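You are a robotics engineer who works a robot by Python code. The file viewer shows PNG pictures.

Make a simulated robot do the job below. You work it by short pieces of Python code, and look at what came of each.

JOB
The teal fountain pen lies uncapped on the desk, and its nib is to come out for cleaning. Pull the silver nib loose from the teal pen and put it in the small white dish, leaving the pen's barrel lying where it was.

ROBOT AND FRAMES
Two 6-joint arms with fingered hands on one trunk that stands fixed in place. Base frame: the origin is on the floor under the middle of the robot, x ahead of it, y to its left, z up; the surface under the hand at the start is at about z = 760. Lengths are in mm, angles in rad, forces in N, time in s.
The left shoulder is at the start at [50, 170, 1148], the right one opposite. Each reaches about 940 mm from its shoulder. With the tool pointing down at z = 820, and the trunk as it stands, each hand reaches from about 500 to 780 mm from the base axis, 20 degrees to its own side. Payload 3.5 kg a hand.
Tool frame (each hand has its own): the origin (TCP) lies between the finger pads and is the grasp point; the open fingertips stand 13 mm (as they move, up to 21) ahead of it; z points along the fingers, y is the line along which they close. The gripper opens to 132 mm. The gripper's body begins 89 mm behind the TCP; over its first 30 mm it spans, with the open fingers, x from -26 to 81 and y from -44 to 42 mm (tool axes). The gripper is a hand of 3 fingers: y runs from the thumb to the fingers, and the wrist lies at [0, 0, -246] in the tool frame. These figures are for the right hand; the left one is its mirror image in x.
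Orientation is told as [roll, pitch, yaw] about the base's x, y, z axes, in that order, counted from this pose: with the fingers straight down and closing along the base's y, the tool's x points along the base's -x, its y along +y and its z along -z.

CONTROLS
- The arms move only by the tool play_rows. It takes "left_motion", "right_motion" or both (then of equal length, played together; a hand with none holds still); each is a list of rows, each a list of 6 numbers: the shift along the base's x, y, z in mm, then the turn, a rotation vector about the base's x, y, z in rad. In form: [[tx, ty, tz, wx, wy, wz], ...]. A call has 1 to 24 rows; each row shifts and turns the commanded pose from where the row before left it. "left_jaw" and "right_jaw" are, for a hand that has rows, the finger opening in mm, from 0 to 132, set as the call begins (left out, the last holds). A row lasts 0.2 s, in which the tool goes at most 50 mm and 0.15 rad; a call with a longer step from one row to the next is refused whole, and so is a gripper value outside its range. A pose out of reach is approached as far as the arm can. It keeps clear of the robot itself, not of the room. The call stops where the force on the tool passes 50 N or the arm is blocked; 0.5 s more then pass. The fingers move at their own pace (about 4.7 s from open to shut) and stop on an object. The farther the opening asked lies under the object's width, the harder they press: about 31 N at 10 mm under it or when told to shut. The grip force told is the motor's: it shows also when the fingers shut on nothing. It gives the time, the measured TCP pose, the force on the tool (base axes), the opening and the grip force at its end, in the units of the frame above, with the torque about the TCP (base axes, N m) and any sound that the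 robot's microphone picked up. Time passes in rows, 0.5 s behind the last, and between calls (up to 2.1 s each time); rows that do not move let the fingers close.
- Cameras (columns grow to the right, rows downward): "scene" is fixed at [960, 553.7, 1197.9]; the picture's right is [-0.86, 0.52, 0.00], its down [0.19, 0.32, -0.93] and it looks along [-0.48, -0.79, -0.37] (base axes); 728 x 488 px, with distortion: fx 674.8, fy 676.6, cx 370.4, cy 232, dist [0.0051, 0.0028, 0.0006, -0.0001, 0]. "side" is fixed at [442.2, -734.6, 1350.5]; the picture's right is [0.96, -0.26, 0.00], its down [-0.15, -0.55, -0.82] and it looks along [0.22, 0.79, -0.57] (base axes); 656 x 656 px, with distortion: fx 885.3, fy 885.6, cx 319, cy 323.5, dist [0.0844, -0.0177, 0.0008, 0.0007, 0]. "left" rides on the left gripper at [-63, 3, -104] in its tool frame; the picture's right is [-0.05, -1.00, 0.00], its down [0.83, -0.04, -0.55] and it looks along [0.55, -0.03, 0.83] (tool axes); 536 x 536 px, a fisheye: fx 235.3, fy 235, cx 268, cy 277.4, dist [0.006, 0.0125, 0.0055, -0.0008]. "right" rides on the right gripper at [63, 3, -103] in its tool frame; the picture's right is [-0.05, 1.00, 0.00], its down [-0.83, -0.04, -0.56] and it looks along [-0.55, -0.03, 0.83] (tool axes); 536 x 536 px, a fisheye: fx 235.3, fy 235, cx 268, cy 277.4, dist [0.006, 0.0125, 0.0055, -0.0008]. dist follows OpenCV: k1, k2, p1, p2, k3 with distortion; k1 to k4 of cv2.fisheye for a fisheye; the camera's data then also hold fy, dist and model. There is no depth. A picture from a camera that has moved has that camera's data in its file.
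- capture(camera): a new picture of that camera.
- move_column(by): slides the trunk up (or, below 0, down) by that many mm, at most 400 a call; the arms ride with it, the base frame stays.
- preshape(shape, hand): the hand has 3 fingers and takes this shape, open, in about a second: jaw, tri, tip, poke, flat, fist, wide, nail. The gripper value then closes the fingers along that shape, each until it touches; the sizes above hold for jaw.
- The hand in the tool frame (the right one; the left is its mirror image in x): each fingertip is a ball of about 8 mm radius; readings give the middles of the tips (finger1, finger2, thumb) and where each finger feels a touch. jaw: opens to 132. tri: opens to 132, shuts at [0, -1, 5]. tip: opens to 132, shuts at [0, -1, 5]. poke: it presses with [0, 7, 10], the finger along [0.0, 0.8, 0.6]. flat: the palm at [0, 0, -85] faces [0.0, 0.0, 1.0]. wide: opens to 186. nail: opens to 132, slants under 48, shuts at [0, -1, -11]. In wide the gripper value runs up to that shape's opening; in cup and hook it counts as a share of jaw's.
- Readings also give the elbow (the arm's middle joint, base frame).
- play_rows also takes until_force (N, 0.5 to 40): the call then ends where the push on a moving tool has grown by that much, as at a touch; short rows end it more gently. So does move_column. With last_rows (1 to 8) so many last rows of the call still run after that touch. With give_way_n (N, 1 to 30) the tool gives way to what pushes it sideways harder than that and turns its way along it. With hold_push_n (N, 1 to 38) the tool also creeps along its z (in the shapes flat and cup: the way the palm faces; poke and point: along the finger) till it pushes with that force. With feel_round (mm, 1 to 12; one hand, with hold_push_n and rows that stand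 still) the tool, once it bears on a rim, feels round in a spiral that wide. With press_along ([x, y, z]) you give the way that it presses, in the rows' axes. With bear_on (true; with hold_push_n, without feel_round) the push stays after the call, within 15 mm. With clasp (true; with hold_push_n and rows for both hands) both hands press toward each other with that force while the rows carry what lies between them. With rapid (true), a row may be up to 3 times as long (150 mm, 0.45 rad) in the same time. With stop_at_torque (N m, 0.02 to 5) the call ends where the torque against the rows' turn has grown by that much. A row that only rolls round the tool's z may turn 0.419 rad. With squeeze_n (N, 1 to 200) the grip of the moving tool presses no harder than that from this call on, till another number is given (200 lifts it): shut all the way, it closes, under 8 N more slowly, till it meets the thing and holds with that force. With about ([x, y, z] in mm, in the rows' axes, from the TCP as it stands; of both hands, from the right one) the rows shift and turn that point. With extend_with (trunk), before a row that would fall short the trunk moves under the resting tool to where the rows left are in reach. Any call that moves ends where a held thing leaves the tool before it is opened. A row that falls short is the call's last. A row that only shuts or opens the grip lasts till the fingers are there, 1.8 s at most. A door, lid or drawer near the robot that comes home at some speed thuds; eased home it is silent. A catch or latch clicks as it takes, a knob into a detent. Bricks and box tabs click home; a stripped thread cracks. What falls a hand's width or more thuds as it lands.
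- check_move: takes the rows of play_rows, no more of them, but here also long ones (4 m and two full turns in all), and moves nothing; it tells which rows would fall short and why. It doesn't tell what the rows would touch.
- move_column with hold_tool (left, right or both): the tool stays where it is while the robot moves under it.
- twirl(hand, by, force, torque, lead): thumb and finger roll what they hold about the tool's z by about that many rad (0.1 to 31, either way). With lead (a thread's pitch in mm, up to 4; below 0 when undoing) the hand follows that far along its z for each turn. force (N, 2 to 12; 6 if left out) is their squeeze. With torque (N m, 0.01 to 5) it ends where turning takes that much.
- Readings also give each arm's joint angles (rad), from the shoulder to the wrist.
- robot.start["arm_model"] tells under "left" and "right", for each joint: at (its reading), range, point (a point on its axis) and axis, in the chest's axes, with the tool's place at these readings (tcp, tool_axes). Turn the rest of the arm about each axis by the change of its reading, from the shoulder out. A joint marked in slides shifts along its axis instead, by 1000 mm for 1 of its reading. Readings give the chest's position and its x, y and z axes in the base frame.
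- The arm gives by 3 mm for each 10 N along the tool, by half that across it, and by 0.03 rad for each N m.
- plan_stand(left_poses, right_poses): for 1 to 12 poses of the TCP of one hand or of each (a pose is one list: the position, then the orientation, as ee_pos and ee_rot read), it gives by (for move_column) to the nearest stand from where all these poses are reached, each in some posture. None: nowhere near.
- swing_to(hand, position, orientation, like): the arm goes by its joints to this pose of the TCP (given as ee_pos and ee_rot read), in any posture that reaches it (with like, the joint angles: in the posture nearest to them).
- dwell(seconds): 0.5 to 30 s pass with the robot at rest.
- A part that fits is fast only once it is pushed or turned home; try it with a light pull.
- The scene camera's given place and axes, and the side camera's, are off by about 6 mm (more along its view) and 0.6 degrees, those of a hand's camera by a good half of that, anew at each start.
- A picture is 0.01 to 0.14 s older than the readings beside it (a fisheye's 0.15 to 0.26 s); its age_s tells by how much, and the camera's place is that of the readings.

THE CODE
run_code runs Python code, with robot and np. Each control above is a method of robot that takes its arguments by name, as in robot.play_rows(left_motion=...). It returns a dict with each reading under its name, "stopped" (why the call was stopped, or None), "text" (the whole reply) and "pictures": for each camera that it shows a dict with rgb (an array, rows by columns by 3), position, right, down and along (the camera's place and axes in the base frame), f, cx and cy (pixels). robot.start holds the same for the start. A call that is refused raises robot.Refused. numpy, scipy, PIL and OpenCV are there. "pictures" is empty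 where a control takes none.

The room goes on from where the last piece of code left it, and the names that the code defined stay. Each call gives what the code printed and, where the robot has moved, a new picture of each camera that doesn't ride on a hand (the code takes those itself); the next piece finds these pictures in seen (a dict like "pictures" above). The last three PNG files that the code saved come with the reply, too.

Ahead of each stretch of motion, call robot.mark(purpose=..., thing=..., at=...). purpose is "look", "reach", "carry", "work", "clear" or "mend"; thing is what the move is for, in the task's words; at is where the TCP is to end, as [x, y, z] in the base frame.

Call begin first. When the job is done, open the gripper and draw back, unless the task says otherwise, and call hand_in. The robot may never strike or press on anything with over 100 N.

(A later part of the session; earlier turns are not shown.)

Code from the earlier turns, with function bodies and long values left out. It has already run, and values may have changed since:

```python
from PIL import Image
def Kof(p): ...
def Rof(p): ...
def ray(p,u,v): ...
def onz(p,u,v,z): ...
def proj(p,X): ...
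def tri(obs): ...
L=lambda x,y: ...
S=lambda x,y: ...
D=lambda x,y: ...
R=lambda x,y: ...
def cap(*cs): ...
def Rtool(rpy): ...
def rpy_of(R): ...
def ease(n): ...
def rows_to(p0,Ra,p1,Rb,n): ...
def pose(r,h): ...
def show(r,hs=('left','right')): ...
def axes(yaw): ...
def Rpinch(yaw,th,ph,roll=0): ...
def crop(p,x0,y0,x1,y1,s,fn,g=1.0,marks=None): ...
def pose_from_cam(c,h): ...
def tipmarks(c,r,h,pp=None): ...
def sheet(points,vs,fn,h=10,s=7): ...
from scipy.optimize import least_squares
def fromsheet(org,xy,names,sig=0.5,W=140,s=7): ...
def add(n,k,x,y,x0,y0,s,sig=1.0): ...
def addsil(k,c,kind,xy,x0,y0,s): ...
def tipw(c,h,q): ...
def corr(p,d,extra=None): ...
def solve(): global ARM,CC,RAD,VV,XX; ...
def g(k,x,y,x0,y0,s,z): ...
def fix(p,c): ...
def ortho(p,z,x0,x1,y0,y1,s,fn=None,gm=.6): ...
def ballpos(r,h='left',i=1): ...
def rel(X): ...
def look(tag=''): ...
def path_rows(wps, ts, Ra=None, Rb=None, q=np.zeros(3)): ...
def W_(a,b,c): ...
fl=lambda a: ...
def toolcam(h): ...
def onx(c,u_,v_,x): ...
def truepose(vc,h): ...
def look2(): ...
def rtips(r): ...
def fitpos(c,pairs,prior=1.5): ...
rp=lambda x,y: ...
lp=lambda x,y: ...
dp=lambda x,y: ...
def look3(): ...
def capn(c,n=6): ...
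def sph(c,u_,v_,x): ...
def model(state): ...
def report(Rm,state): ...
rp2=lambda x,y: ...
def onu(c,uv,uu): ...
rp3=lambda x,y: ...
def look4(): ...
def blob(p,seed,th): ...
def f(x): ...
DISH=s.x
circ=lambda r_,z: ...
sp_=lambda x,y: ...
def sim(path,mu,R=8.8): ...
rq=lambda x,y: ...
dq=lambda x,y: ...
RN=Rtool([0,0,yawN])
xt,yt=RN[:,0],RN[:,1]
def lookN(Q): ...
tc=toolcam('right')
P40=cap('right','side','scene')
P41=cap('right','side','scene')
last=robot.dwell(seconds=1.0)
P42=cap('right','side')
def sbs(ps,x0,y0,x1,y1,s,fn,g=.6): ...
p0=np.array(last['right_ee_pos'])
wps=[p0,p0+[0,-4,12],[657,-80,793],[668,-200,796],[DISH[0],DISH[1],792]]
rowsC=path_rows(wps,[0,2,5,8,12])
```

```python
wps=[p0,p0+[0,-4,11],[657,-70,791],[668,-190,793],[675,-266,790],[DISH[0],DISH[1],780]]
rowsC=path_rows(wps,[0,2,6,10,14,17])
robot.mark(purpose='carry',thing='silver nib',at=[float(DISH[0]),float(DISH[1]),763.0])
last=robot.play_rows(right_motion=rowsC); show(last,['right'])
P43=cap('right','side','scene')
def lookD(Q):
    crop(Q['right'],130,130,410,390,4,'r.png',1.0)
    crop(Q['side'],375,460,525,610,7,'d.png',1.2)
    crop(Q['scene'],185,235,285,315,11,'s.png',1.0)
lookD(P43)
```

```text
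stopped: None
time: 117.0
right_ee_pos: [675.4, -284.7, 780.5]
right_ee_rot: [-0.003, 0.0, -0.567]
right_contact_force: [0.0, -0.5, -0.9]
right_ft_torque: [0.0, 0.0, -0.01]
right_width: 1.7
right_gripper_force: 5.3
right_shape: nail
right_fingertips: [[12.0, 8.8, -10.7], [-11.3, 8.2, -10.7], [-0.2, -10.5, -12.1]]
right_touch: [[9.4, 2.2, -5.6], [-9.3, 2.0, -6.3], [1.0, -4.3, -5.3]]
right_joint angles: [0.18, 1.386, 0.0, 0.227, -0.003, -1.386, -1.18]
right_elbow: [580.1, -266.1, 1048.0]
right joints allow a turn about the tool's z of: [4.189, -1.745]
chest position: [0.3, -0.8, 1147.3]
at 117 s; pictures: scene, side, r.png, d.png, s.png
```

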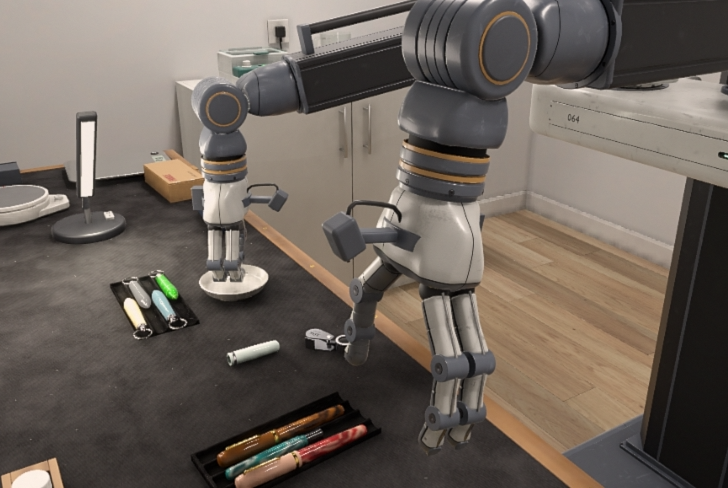

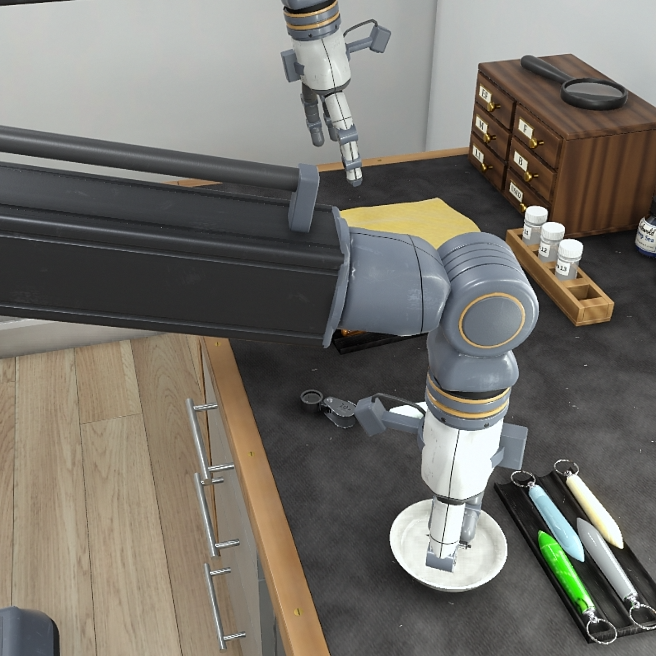

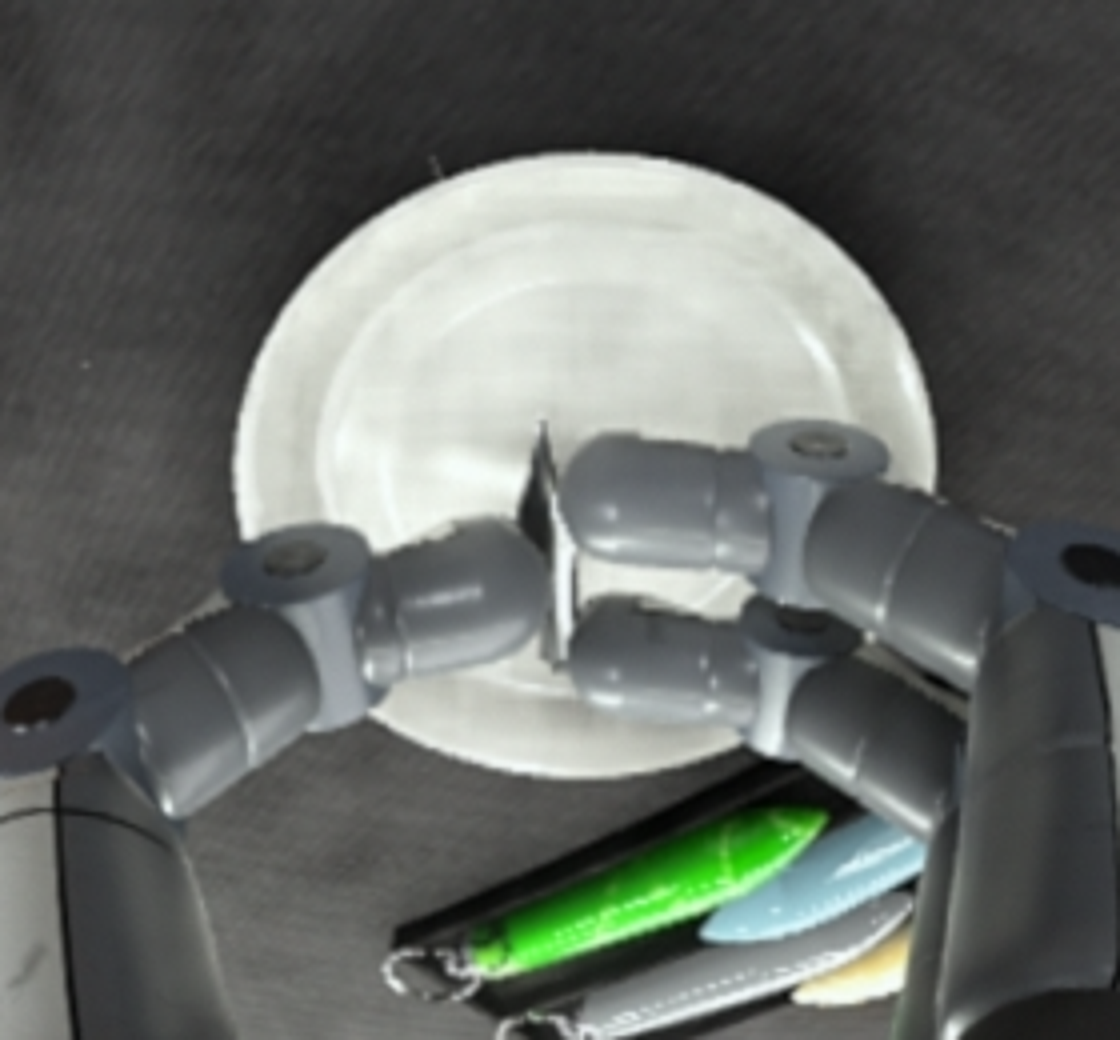

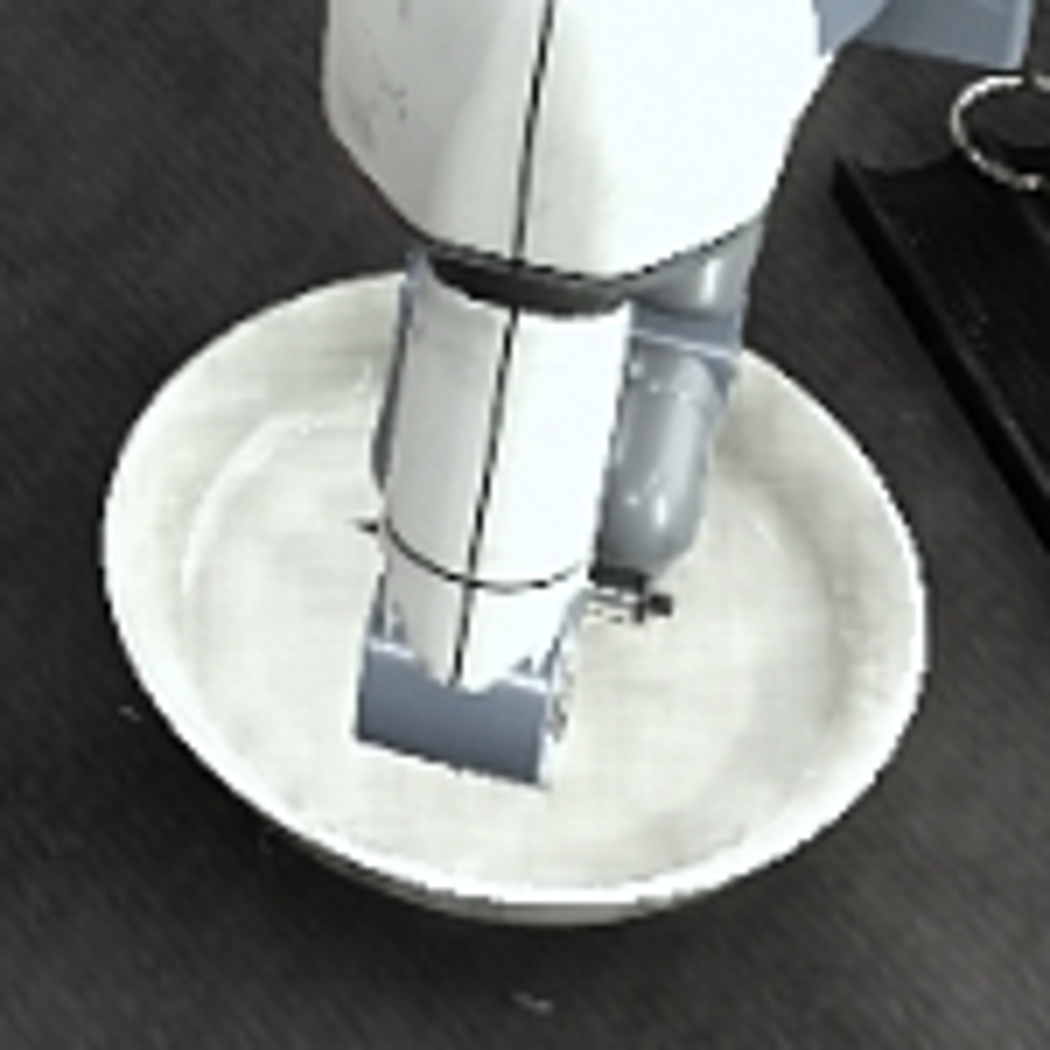

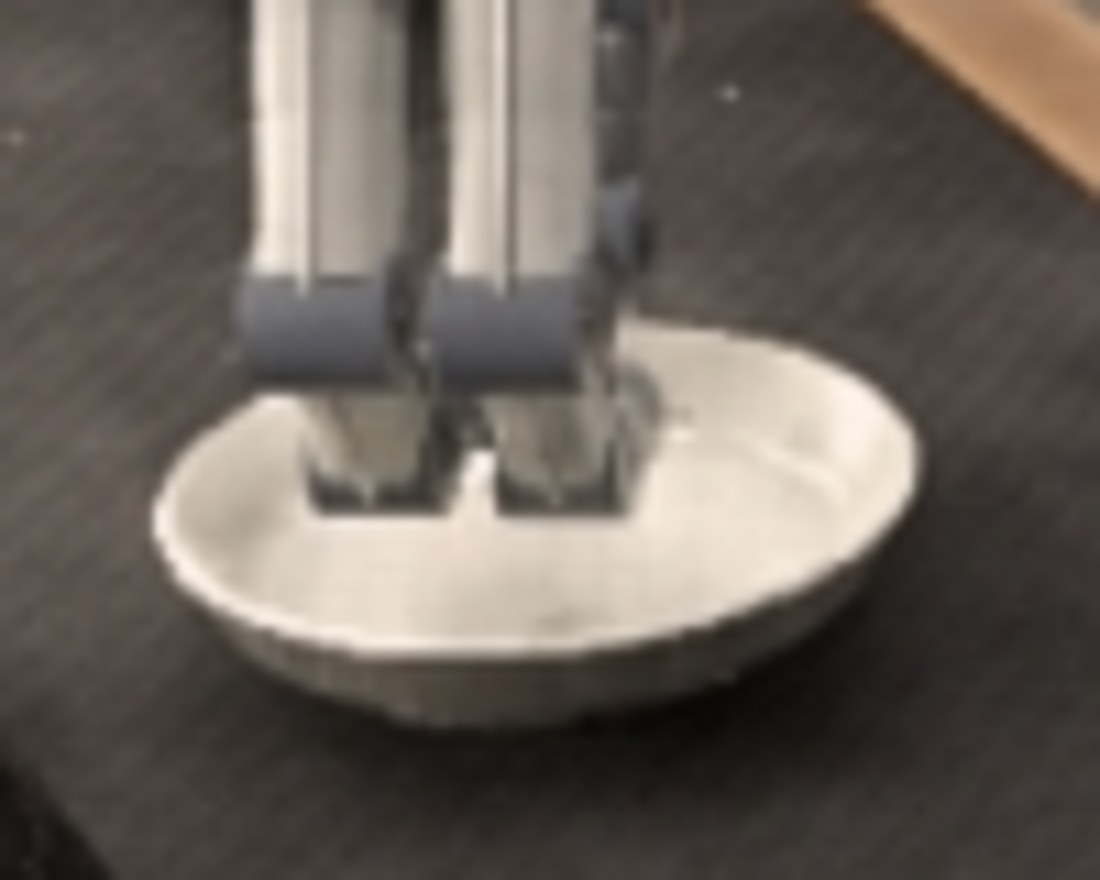

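```python
pts=[(590,151),(234,480),(936,460),(590,779),(370,718),(330,258),(850,280)]
def fcirc(z):
    X=np.array([onz(tc,130+u/4-.5,130+v/4-.5,z)[:2] for u,v in pts])
    s=least_squares(lambda q:np.hypot(*(X-q[:2]).T)-q[2],[0,0,48]); return s.x
cz=[(z,fcirc(z)) for z in (-4,-2,0,2,4)]
for z,c in cz: print(z,c.round(1))
c=min(cz,key=lambda a:abs(a[1][2]-48.1))[1]
d=np.clip(c[0],-4,4)*xt*0.5+np.clip(c[1],-4,4)*yt; print(d)
rows=[fl(np.r_[d*k+[0,0,-h],0,0,0]) for k,h in [(.3,3),(.4,4),(.3,4),(0,2.5),(0,2),(0,1.5),(0,1.5),(0,1.5),(0,1.5),(0,1.5)]]
last=robot.play_rows(right_motion=rows,until_force=2); show(last,['right'])
P44=cap('right','side','scene'); lookD(P44)
```

```text
-4 [ 4.2  3.4 45.7]
-2 [ 3.1  3.4 46.6]
0 [ 2.   3.5 47.5]
2 [ 0.8  3.5 48.4]
4 [-0.3  3.5 49.2]
[1.54264394 3.11888008 0.        ]
stopped: stopped in row 8 (right hand): the force on the tool changed by as much as was asked; the commanded pose now lies on the row's line, as far along as the tool got
time: 119.1
right_ee_pos: [677.9, -280.7, 766.1]
right_ee_rot: [-0.003, 0.0, -0.567]
right_contact_force: [0.0, 0.9, -0.4]
right_ft_torque: [0.01, -0.01, -0.01]
right_width: 1.6
right_gripper_force: 4.7
right_shape: nail
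right_fingertips: [[12.0, 8.8, -10.7], [-11.3, 8.2, -10.7], [-0.2, -10.5, -12.1]]
right_touch: [[8.8, 1.8, -5.8], [-11.1, 1.5, -7.4], [0.2, -4.2, -5.5]]
right_joint angles: [0.173, 1.363, 0.0, 0.23, -0.003, -1.363, -1.175]
right_elbow: [580.0, -262.7, 1035.5]
right joints allow a turn about the tool's z of: [4.189, -1.745]
chest position: [0.2, -0.8, 1147.3]
stopped in row 8 (right hand): the force on the tool changed by as much as was asked; the commanded pose now lies on the row's line, as far along as the tool got
at 119 s; pictures: scene, side, r.png, d.png, s.png
```

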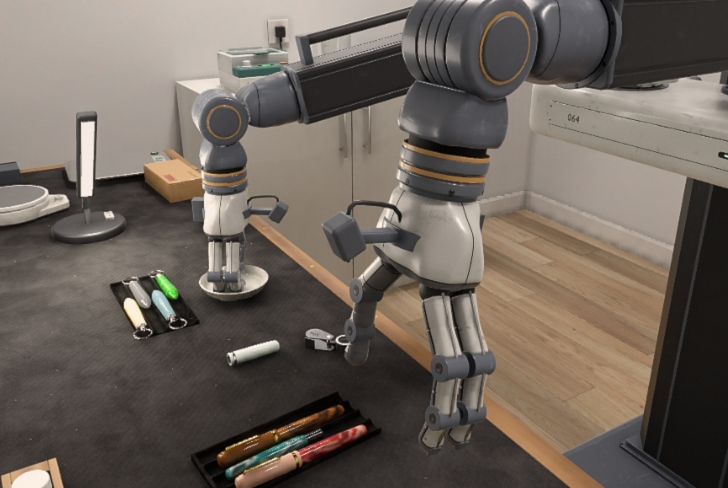

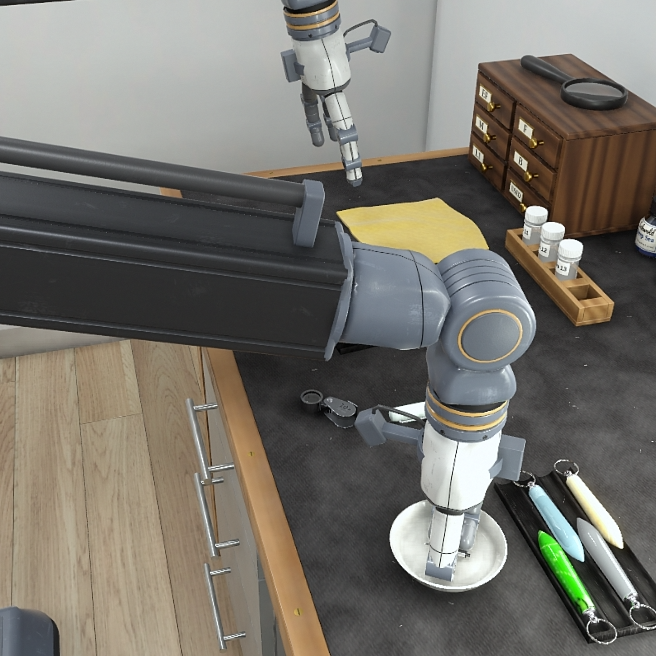

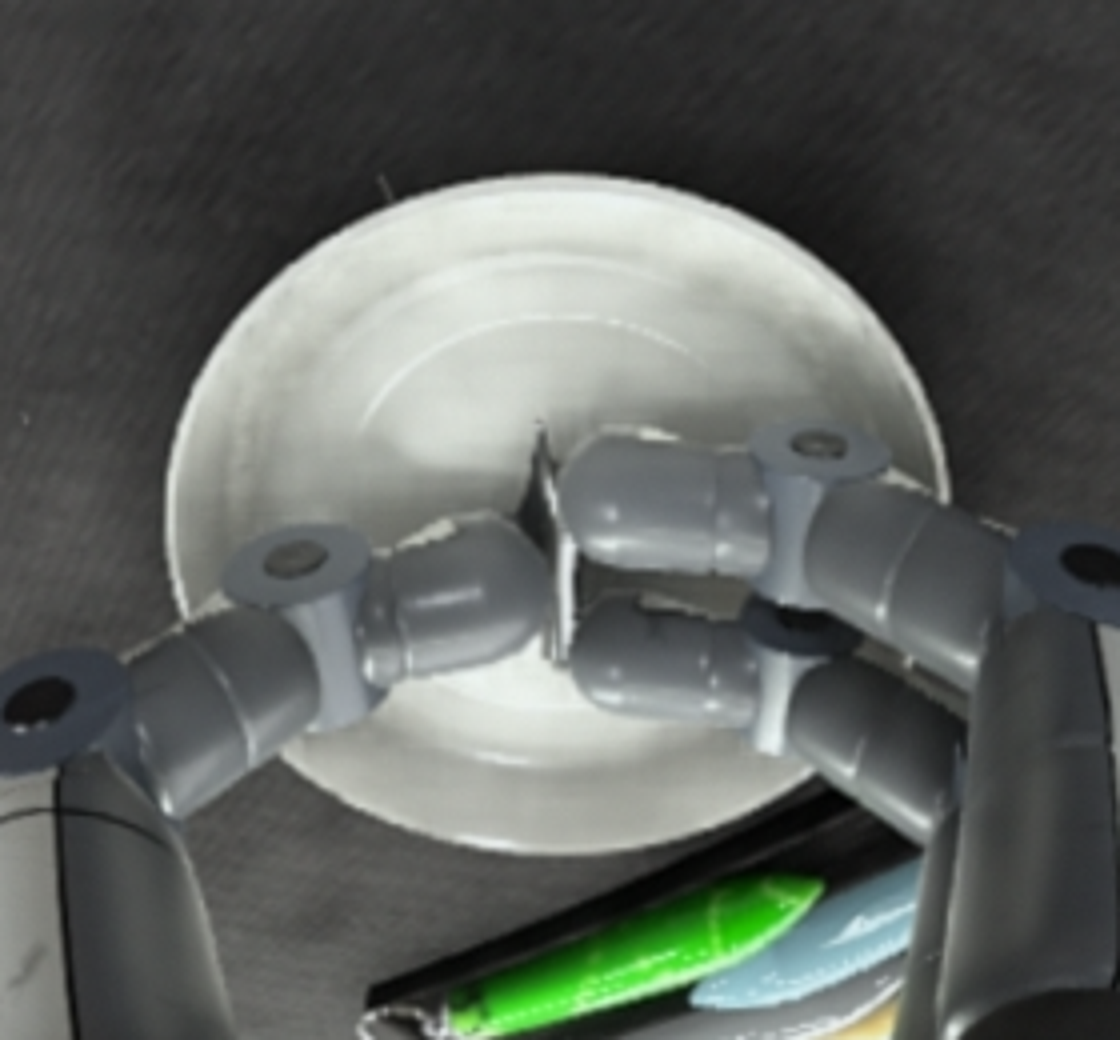

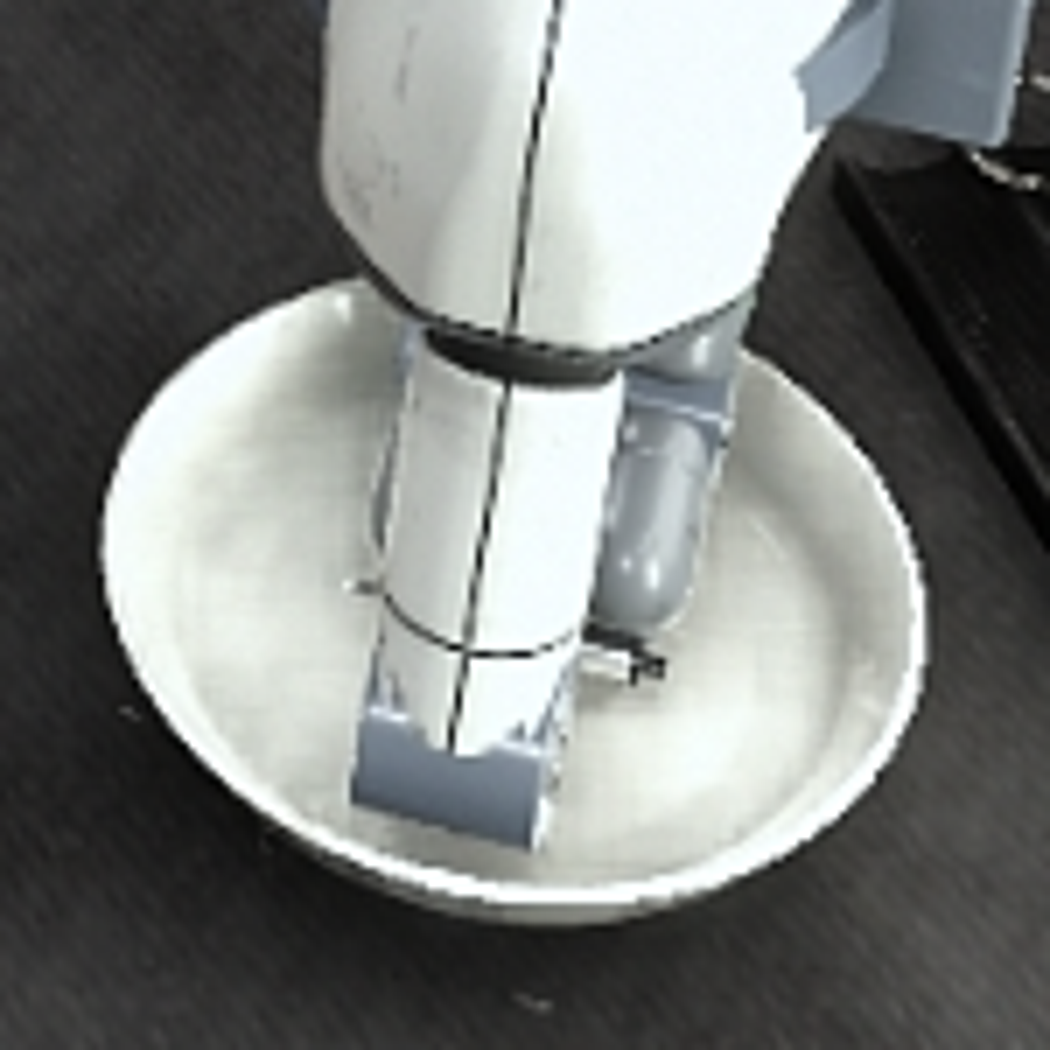

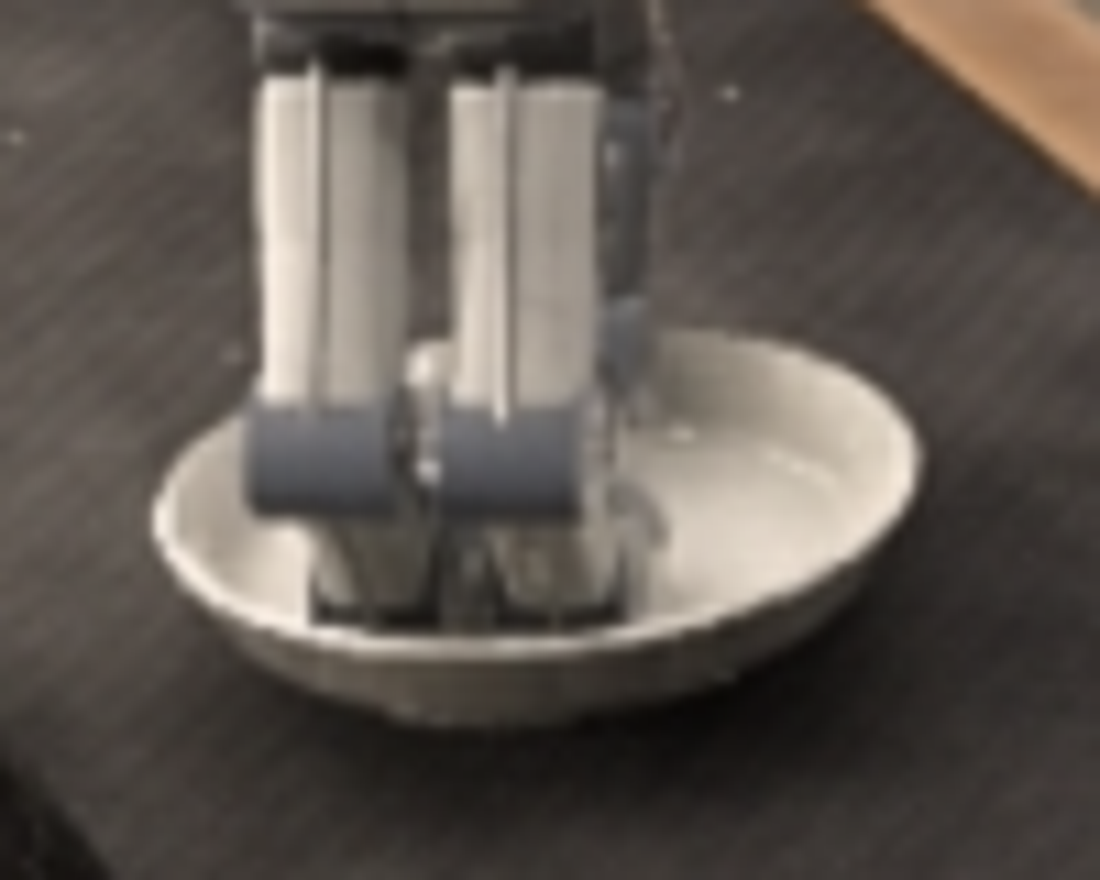

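```python
robot.mark(purpose='clear',thing='silver nib',at=[677.9,-280.7,768.0])
last=robot.play_rows(right_motion=[[0,0,h,0,0,0] for h in (0,0,0,1,1)],right_jaw=13); show(last,['right'])
P45=cap('right','side','scene'); lookD(P45)
```

```text
stopped: None
time: 121.3
right_ee_pos: [678.6, -280.3, 768.8]
right_ee_rot: [-0.004, -0.002, -0.572]
right_contact_force: [-0.3, -1.4, 4.9]
right_ft_torque: [0.02, 0.0, 0.0]
right_width: 12.8
right_gripper_force: 0.1
right_shape: nail
right_fingertips: [[12.2, 14.3, -10.9], [-12.2, 13.7, -11.2], [-0.3, -16.0, -12.1]]
right_touch: [[13.4, 43.3, -12.4], [-12.4, 43.4, -13.2], [0.0, -44.2, -12.8]]
right_joint angles: [0.175, 1.367, 0.0, 0.23, -0.003, -1.367, -1.175]
right_elbow: [580.8, -264.6, 1035.6]
right joints allow a turn about the tool's z of: [4.189, -1.745]
chest position: [0.0, -0.7, 1147.3]
at 122 s; pictures: scene, side, r.png, d.png, s.png
```

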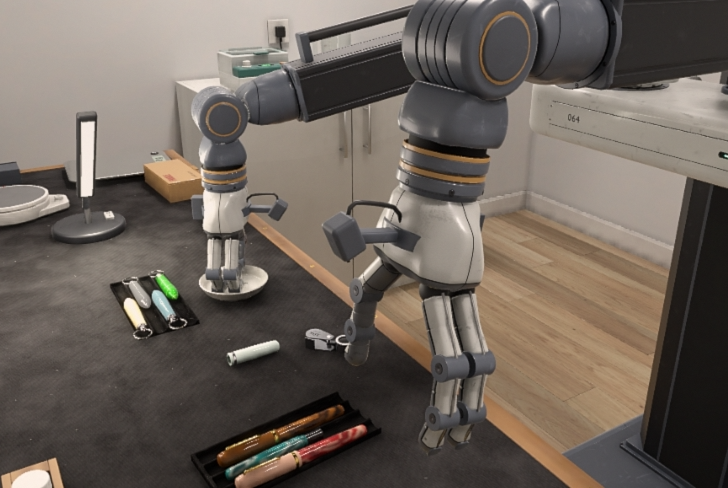

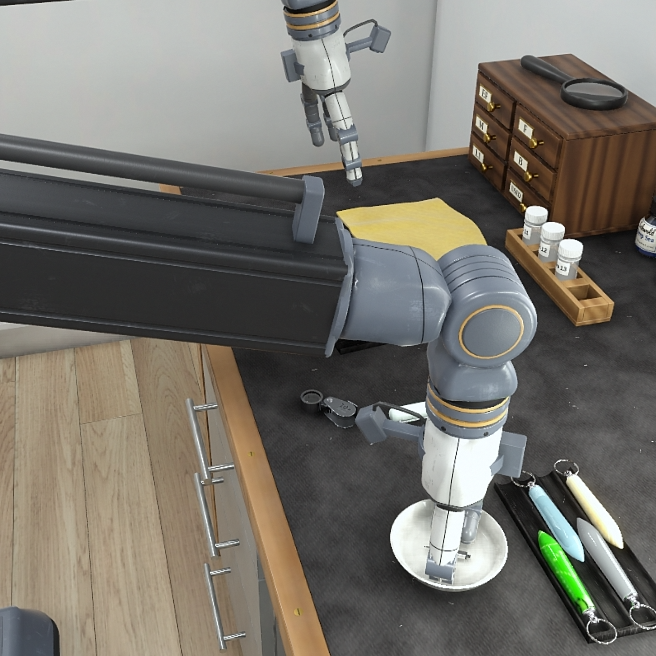

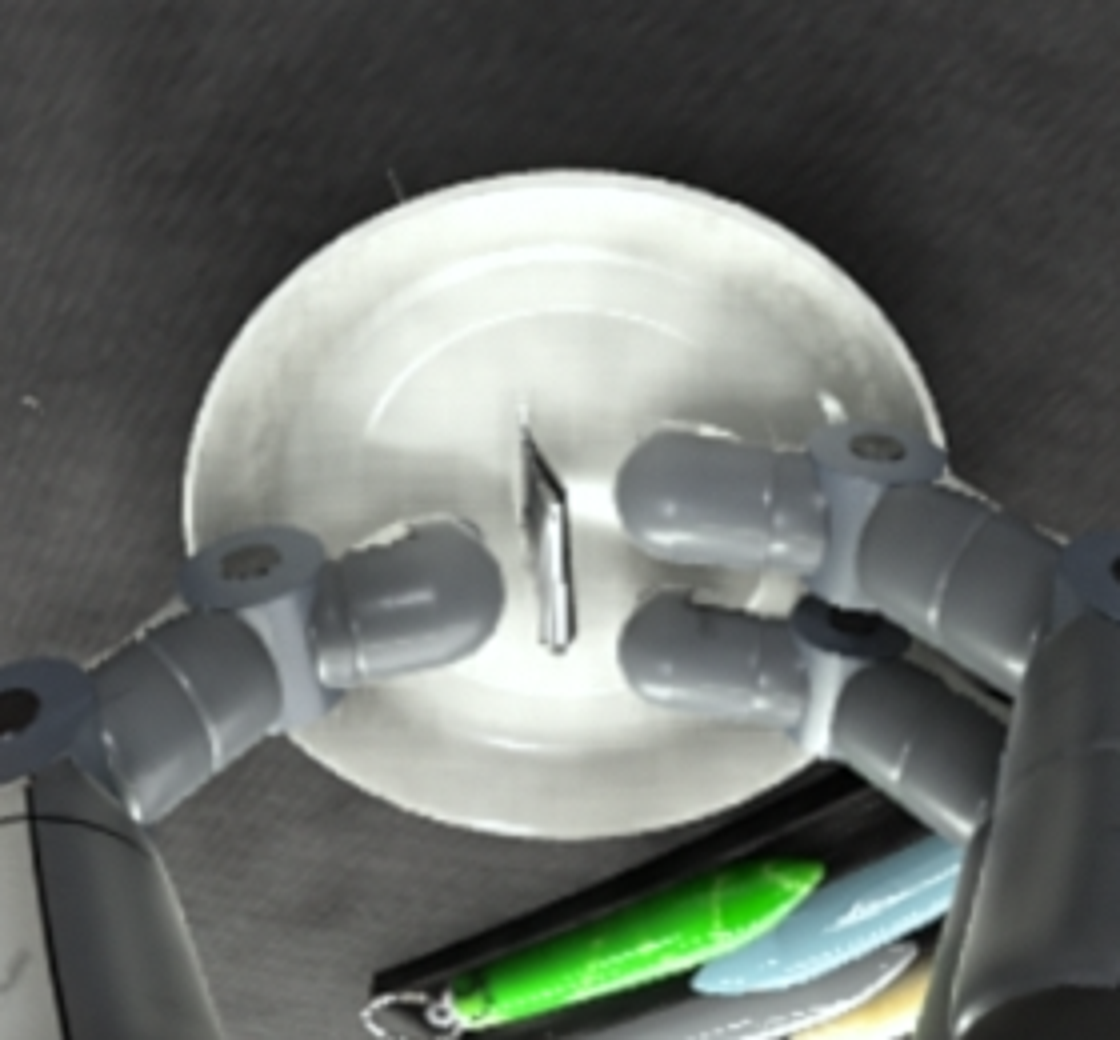

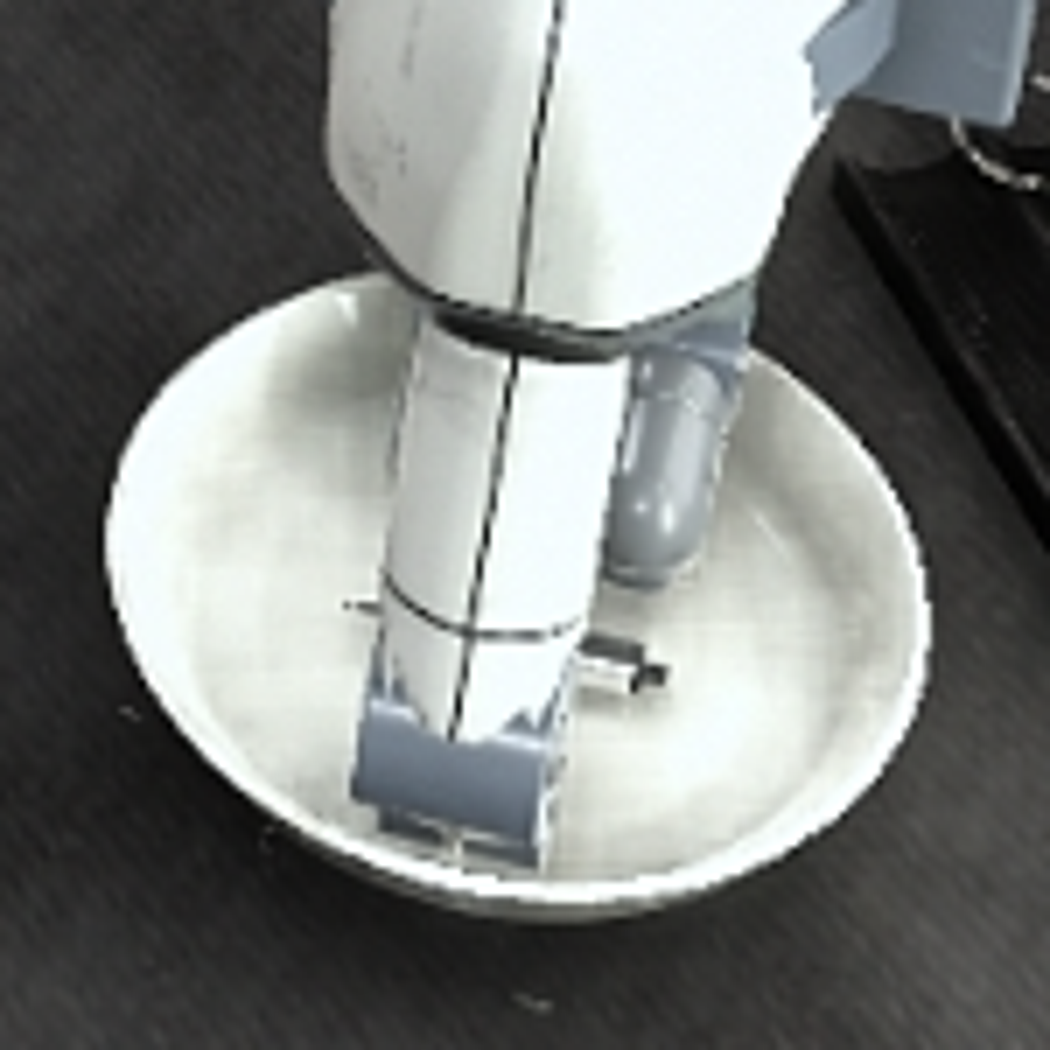

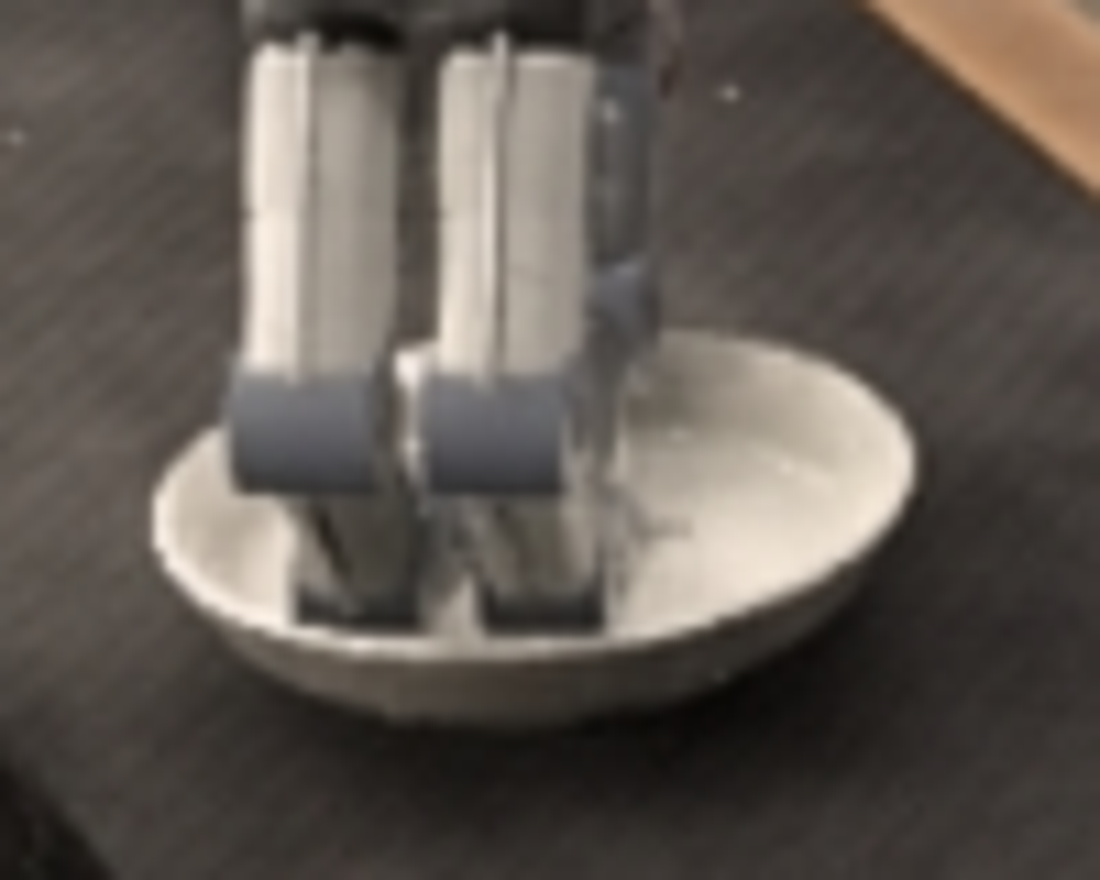

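```python
robot.mark(purpose='clear',thing='silver nib',at=[678.3,-280.4,792.0])
last=robot.play_rows(right_motion=[[0,0,h,0,0,0] for h in (0.5,1,1.5,3,5,7,6)],right_jaw=9); show(last,['right'])
P46=cap('right','side','scene'); lookD(P46)
```

```text
stopped: stopped in row 4 (right hand): the held thing left the tool; the commanded pose is now the measured one
time: 123.0
right_ee_pos: [678.0, -280.0, 769.8]
right_ee_rot: [-0.001, 0.001, -0.571]
right_contact_force: [0.3, 0.1, -1.1]
right_ft_torque: [-0.01, 0.01, 0.03]
right_width: 9.8
right_gripper_force: 0.0
right_shape: nail
right_fingertips: [[12.3, 11.9, -10.6], [-12.1, 11.8, -12.0], [0.6, -12.2, -13.6]]
right_joint angles: [0.175, 1.37, 0.0, 0.23, -0.003, -1.37, -1.175]
right_elbow: [578.4, -262.1, 1036.7]
right joints allow a turn about the tool's z of: [4.189, -1.745]
chest position: [0.3, -0.8, 1147.3]
stopped in row 4 (right hand): the held thing left the tool; the commanded pose is now the measured one
at 123 s; pictures: scene, side, r.png, d.png, s.png
```

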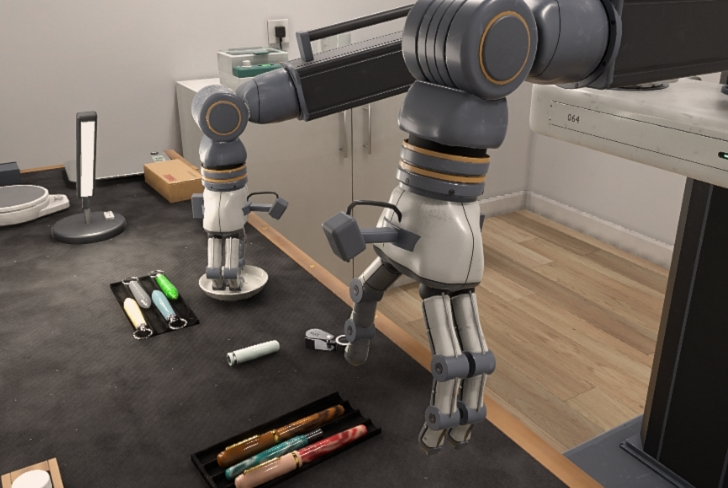

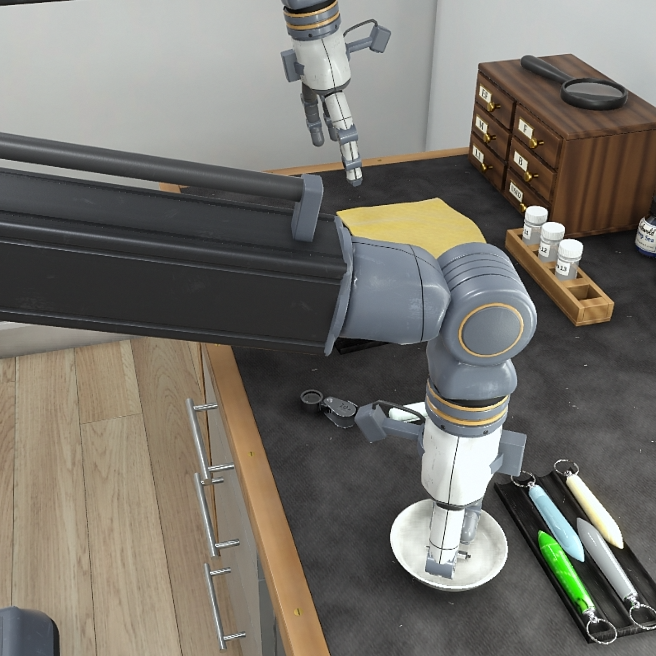

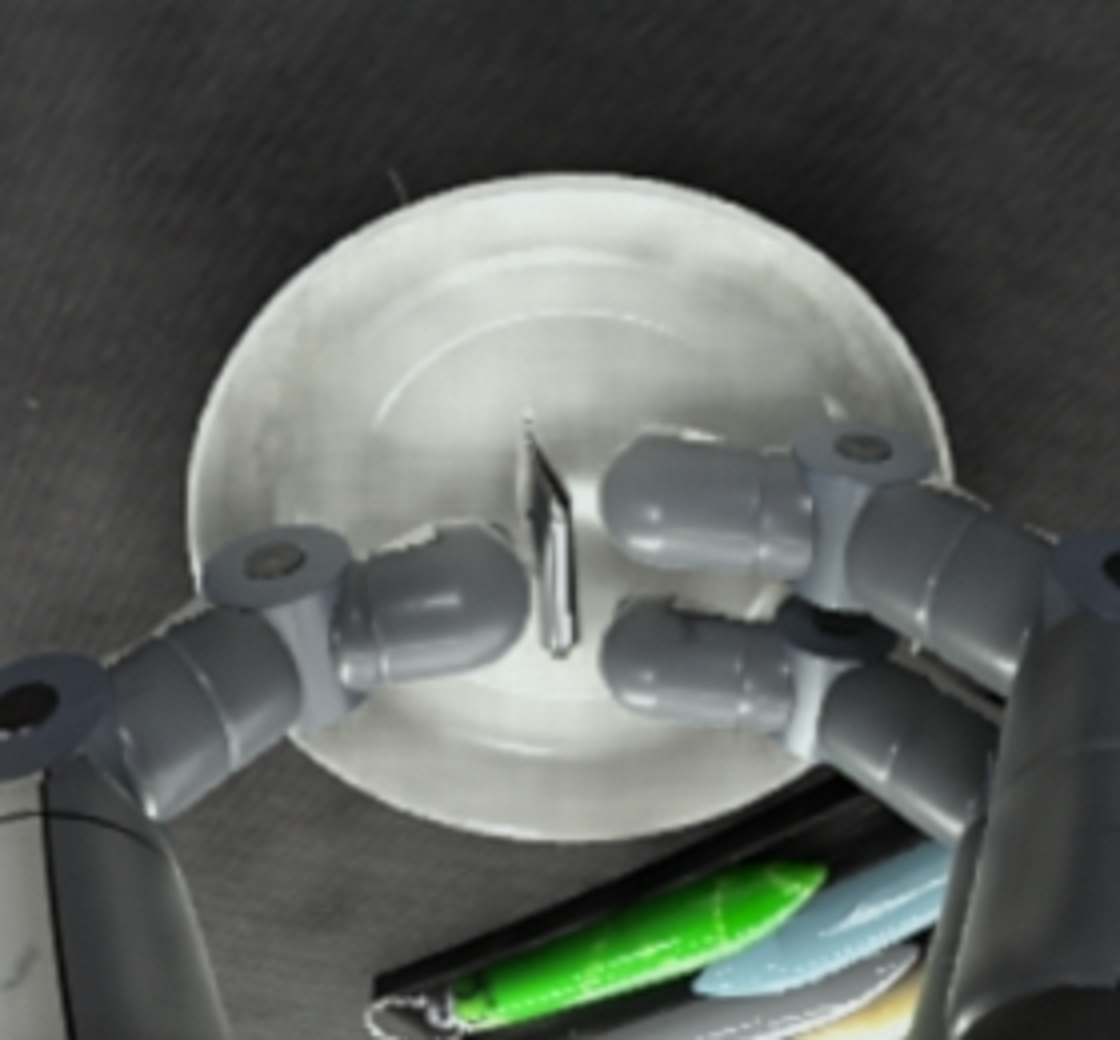

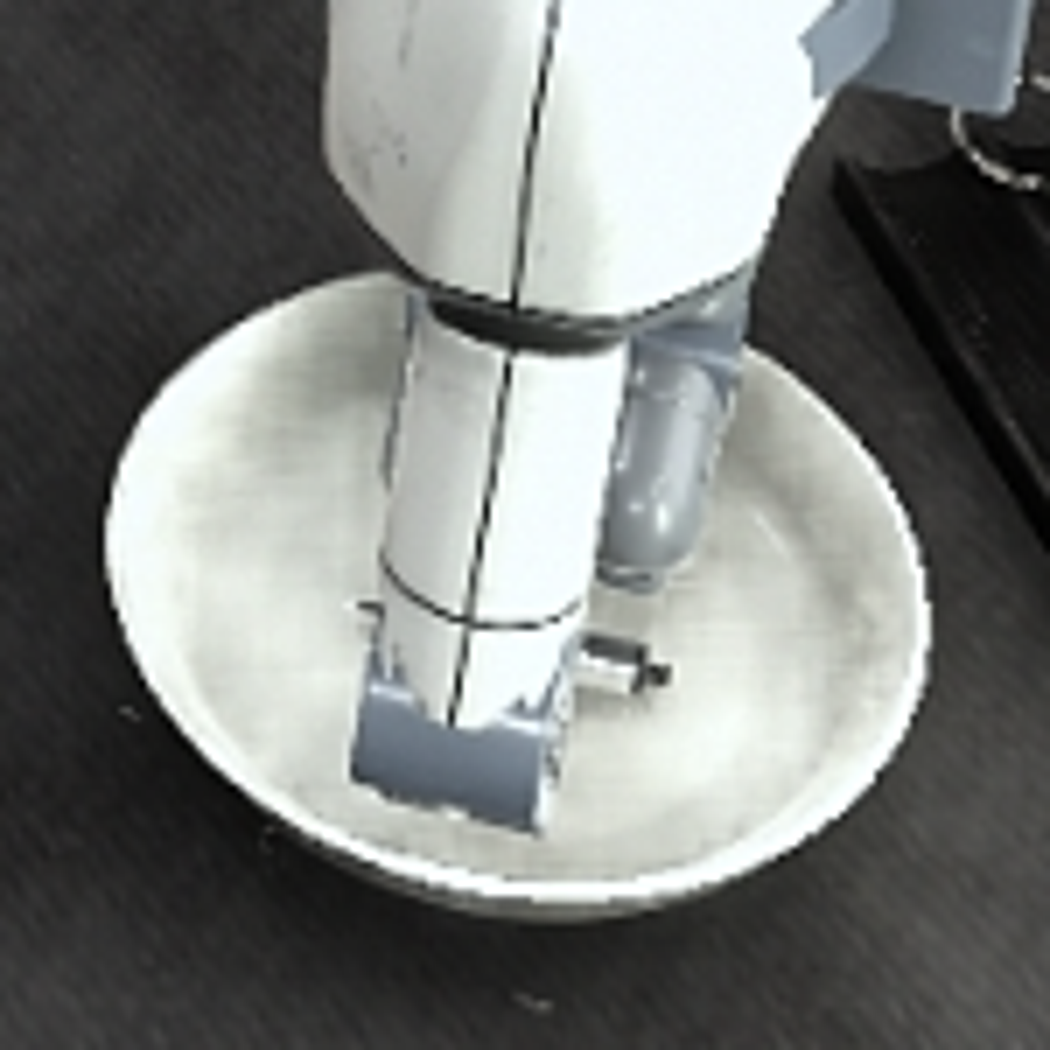

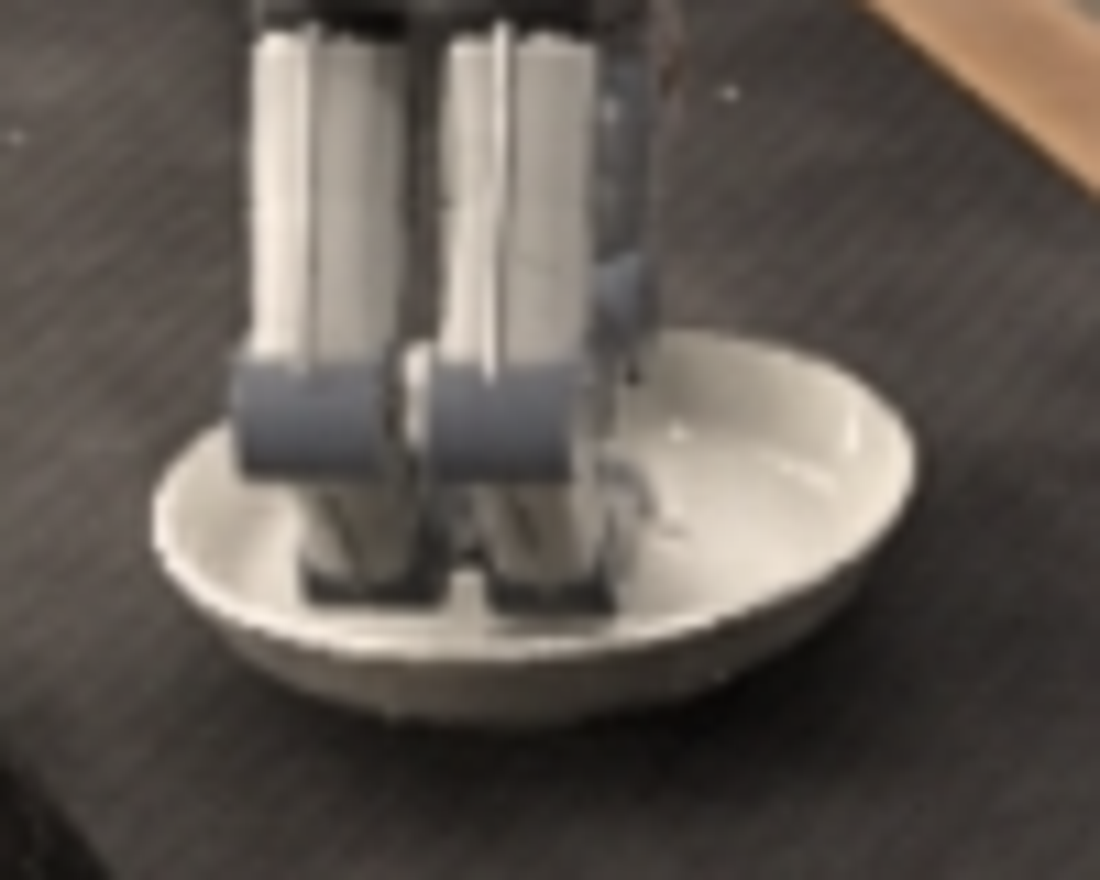

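```python
robot.mark(purpose='clear',thing='silver nib',at=[660.0,-280.0,910.0])
last=robot.play_rows(right_motion=[[0,0,h,0,0,0] for h in (4,9,13)])
print(last['stopped'],last.get('right_touch'))
if last['stopped'] is None:
    p0=np.array(last['right_ee_pos'])
    last=robot.play_rows(right_motion=rows_to(p0,RN,[660,-280,910],RN,10),right_jaw=80,squeeze_n=200)
show(last)
P47=cap('right','left','side','scene')
S0=robot.start['pictures']; print(S0.keys())
sbs([S0['scene'],P47['scene']],170,250,400,488,3.5,'s.png',.7)
sbs([S0['side'],P47['side']],280,260,530,610,3,'d.png',.8)
crop(P47['right'],190,110,350,270,6,'r.png',1.2)
```

```text
None None
stopped: None
time: 126.6
left_ee_pos: [724.9, 211.3, 910.1]
left_ee_rot: [0.004, -0.202, -0.002]
left_contact_force: [0.6, 1.0, -0.6]
left_ft_torque: [-0.02, 0.01, 0.01]
left_width: 99.9
left_gripper_force: 0.0
left_shape: jaw
left_fingertips: [[-11.3, 58.1, 5.3], [11.8, 58.6, 5.6], [-0.2, -58.8, 4.2]]
left_joint angles: [0.065, 1.578, 0.0, 0.206, 0.01, -1.375, 1.503]
left_elbow: [575.1, 204.7, 1146.5]
right_ee_pos: [660.3, -281.0, 908.4]
right_ee_rot: [-0.001, 0.001, -0.571]
right_contact_force: [-0.7, 0.0, 0.1]
right_ft_torque: [0.0, -0.02, 0.02]
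right_width: 80.6
right_gripper_force: 0.0
right_shape: nail
right_fingertips: [[11.5, 48.0, 5.3], [-11.8, 49.1, 4.0], [0.0, -48.7, 4.3]]
right_joint angles: [0.178, 1.585, 0.0, 0.201, -0.003, -1.585, -1.18]
right_elbow: [562.2, -261.5, 1154.6]
right joints allow a turn about the tool's z of: [4.189, -1.745]
chest position: [0.3, -0.8, 1147.3]
dict_keys(['scene', 'right', 'left', 'side'])
at 127 s; pictures: scene, side, s.png, d.png, r.png
```

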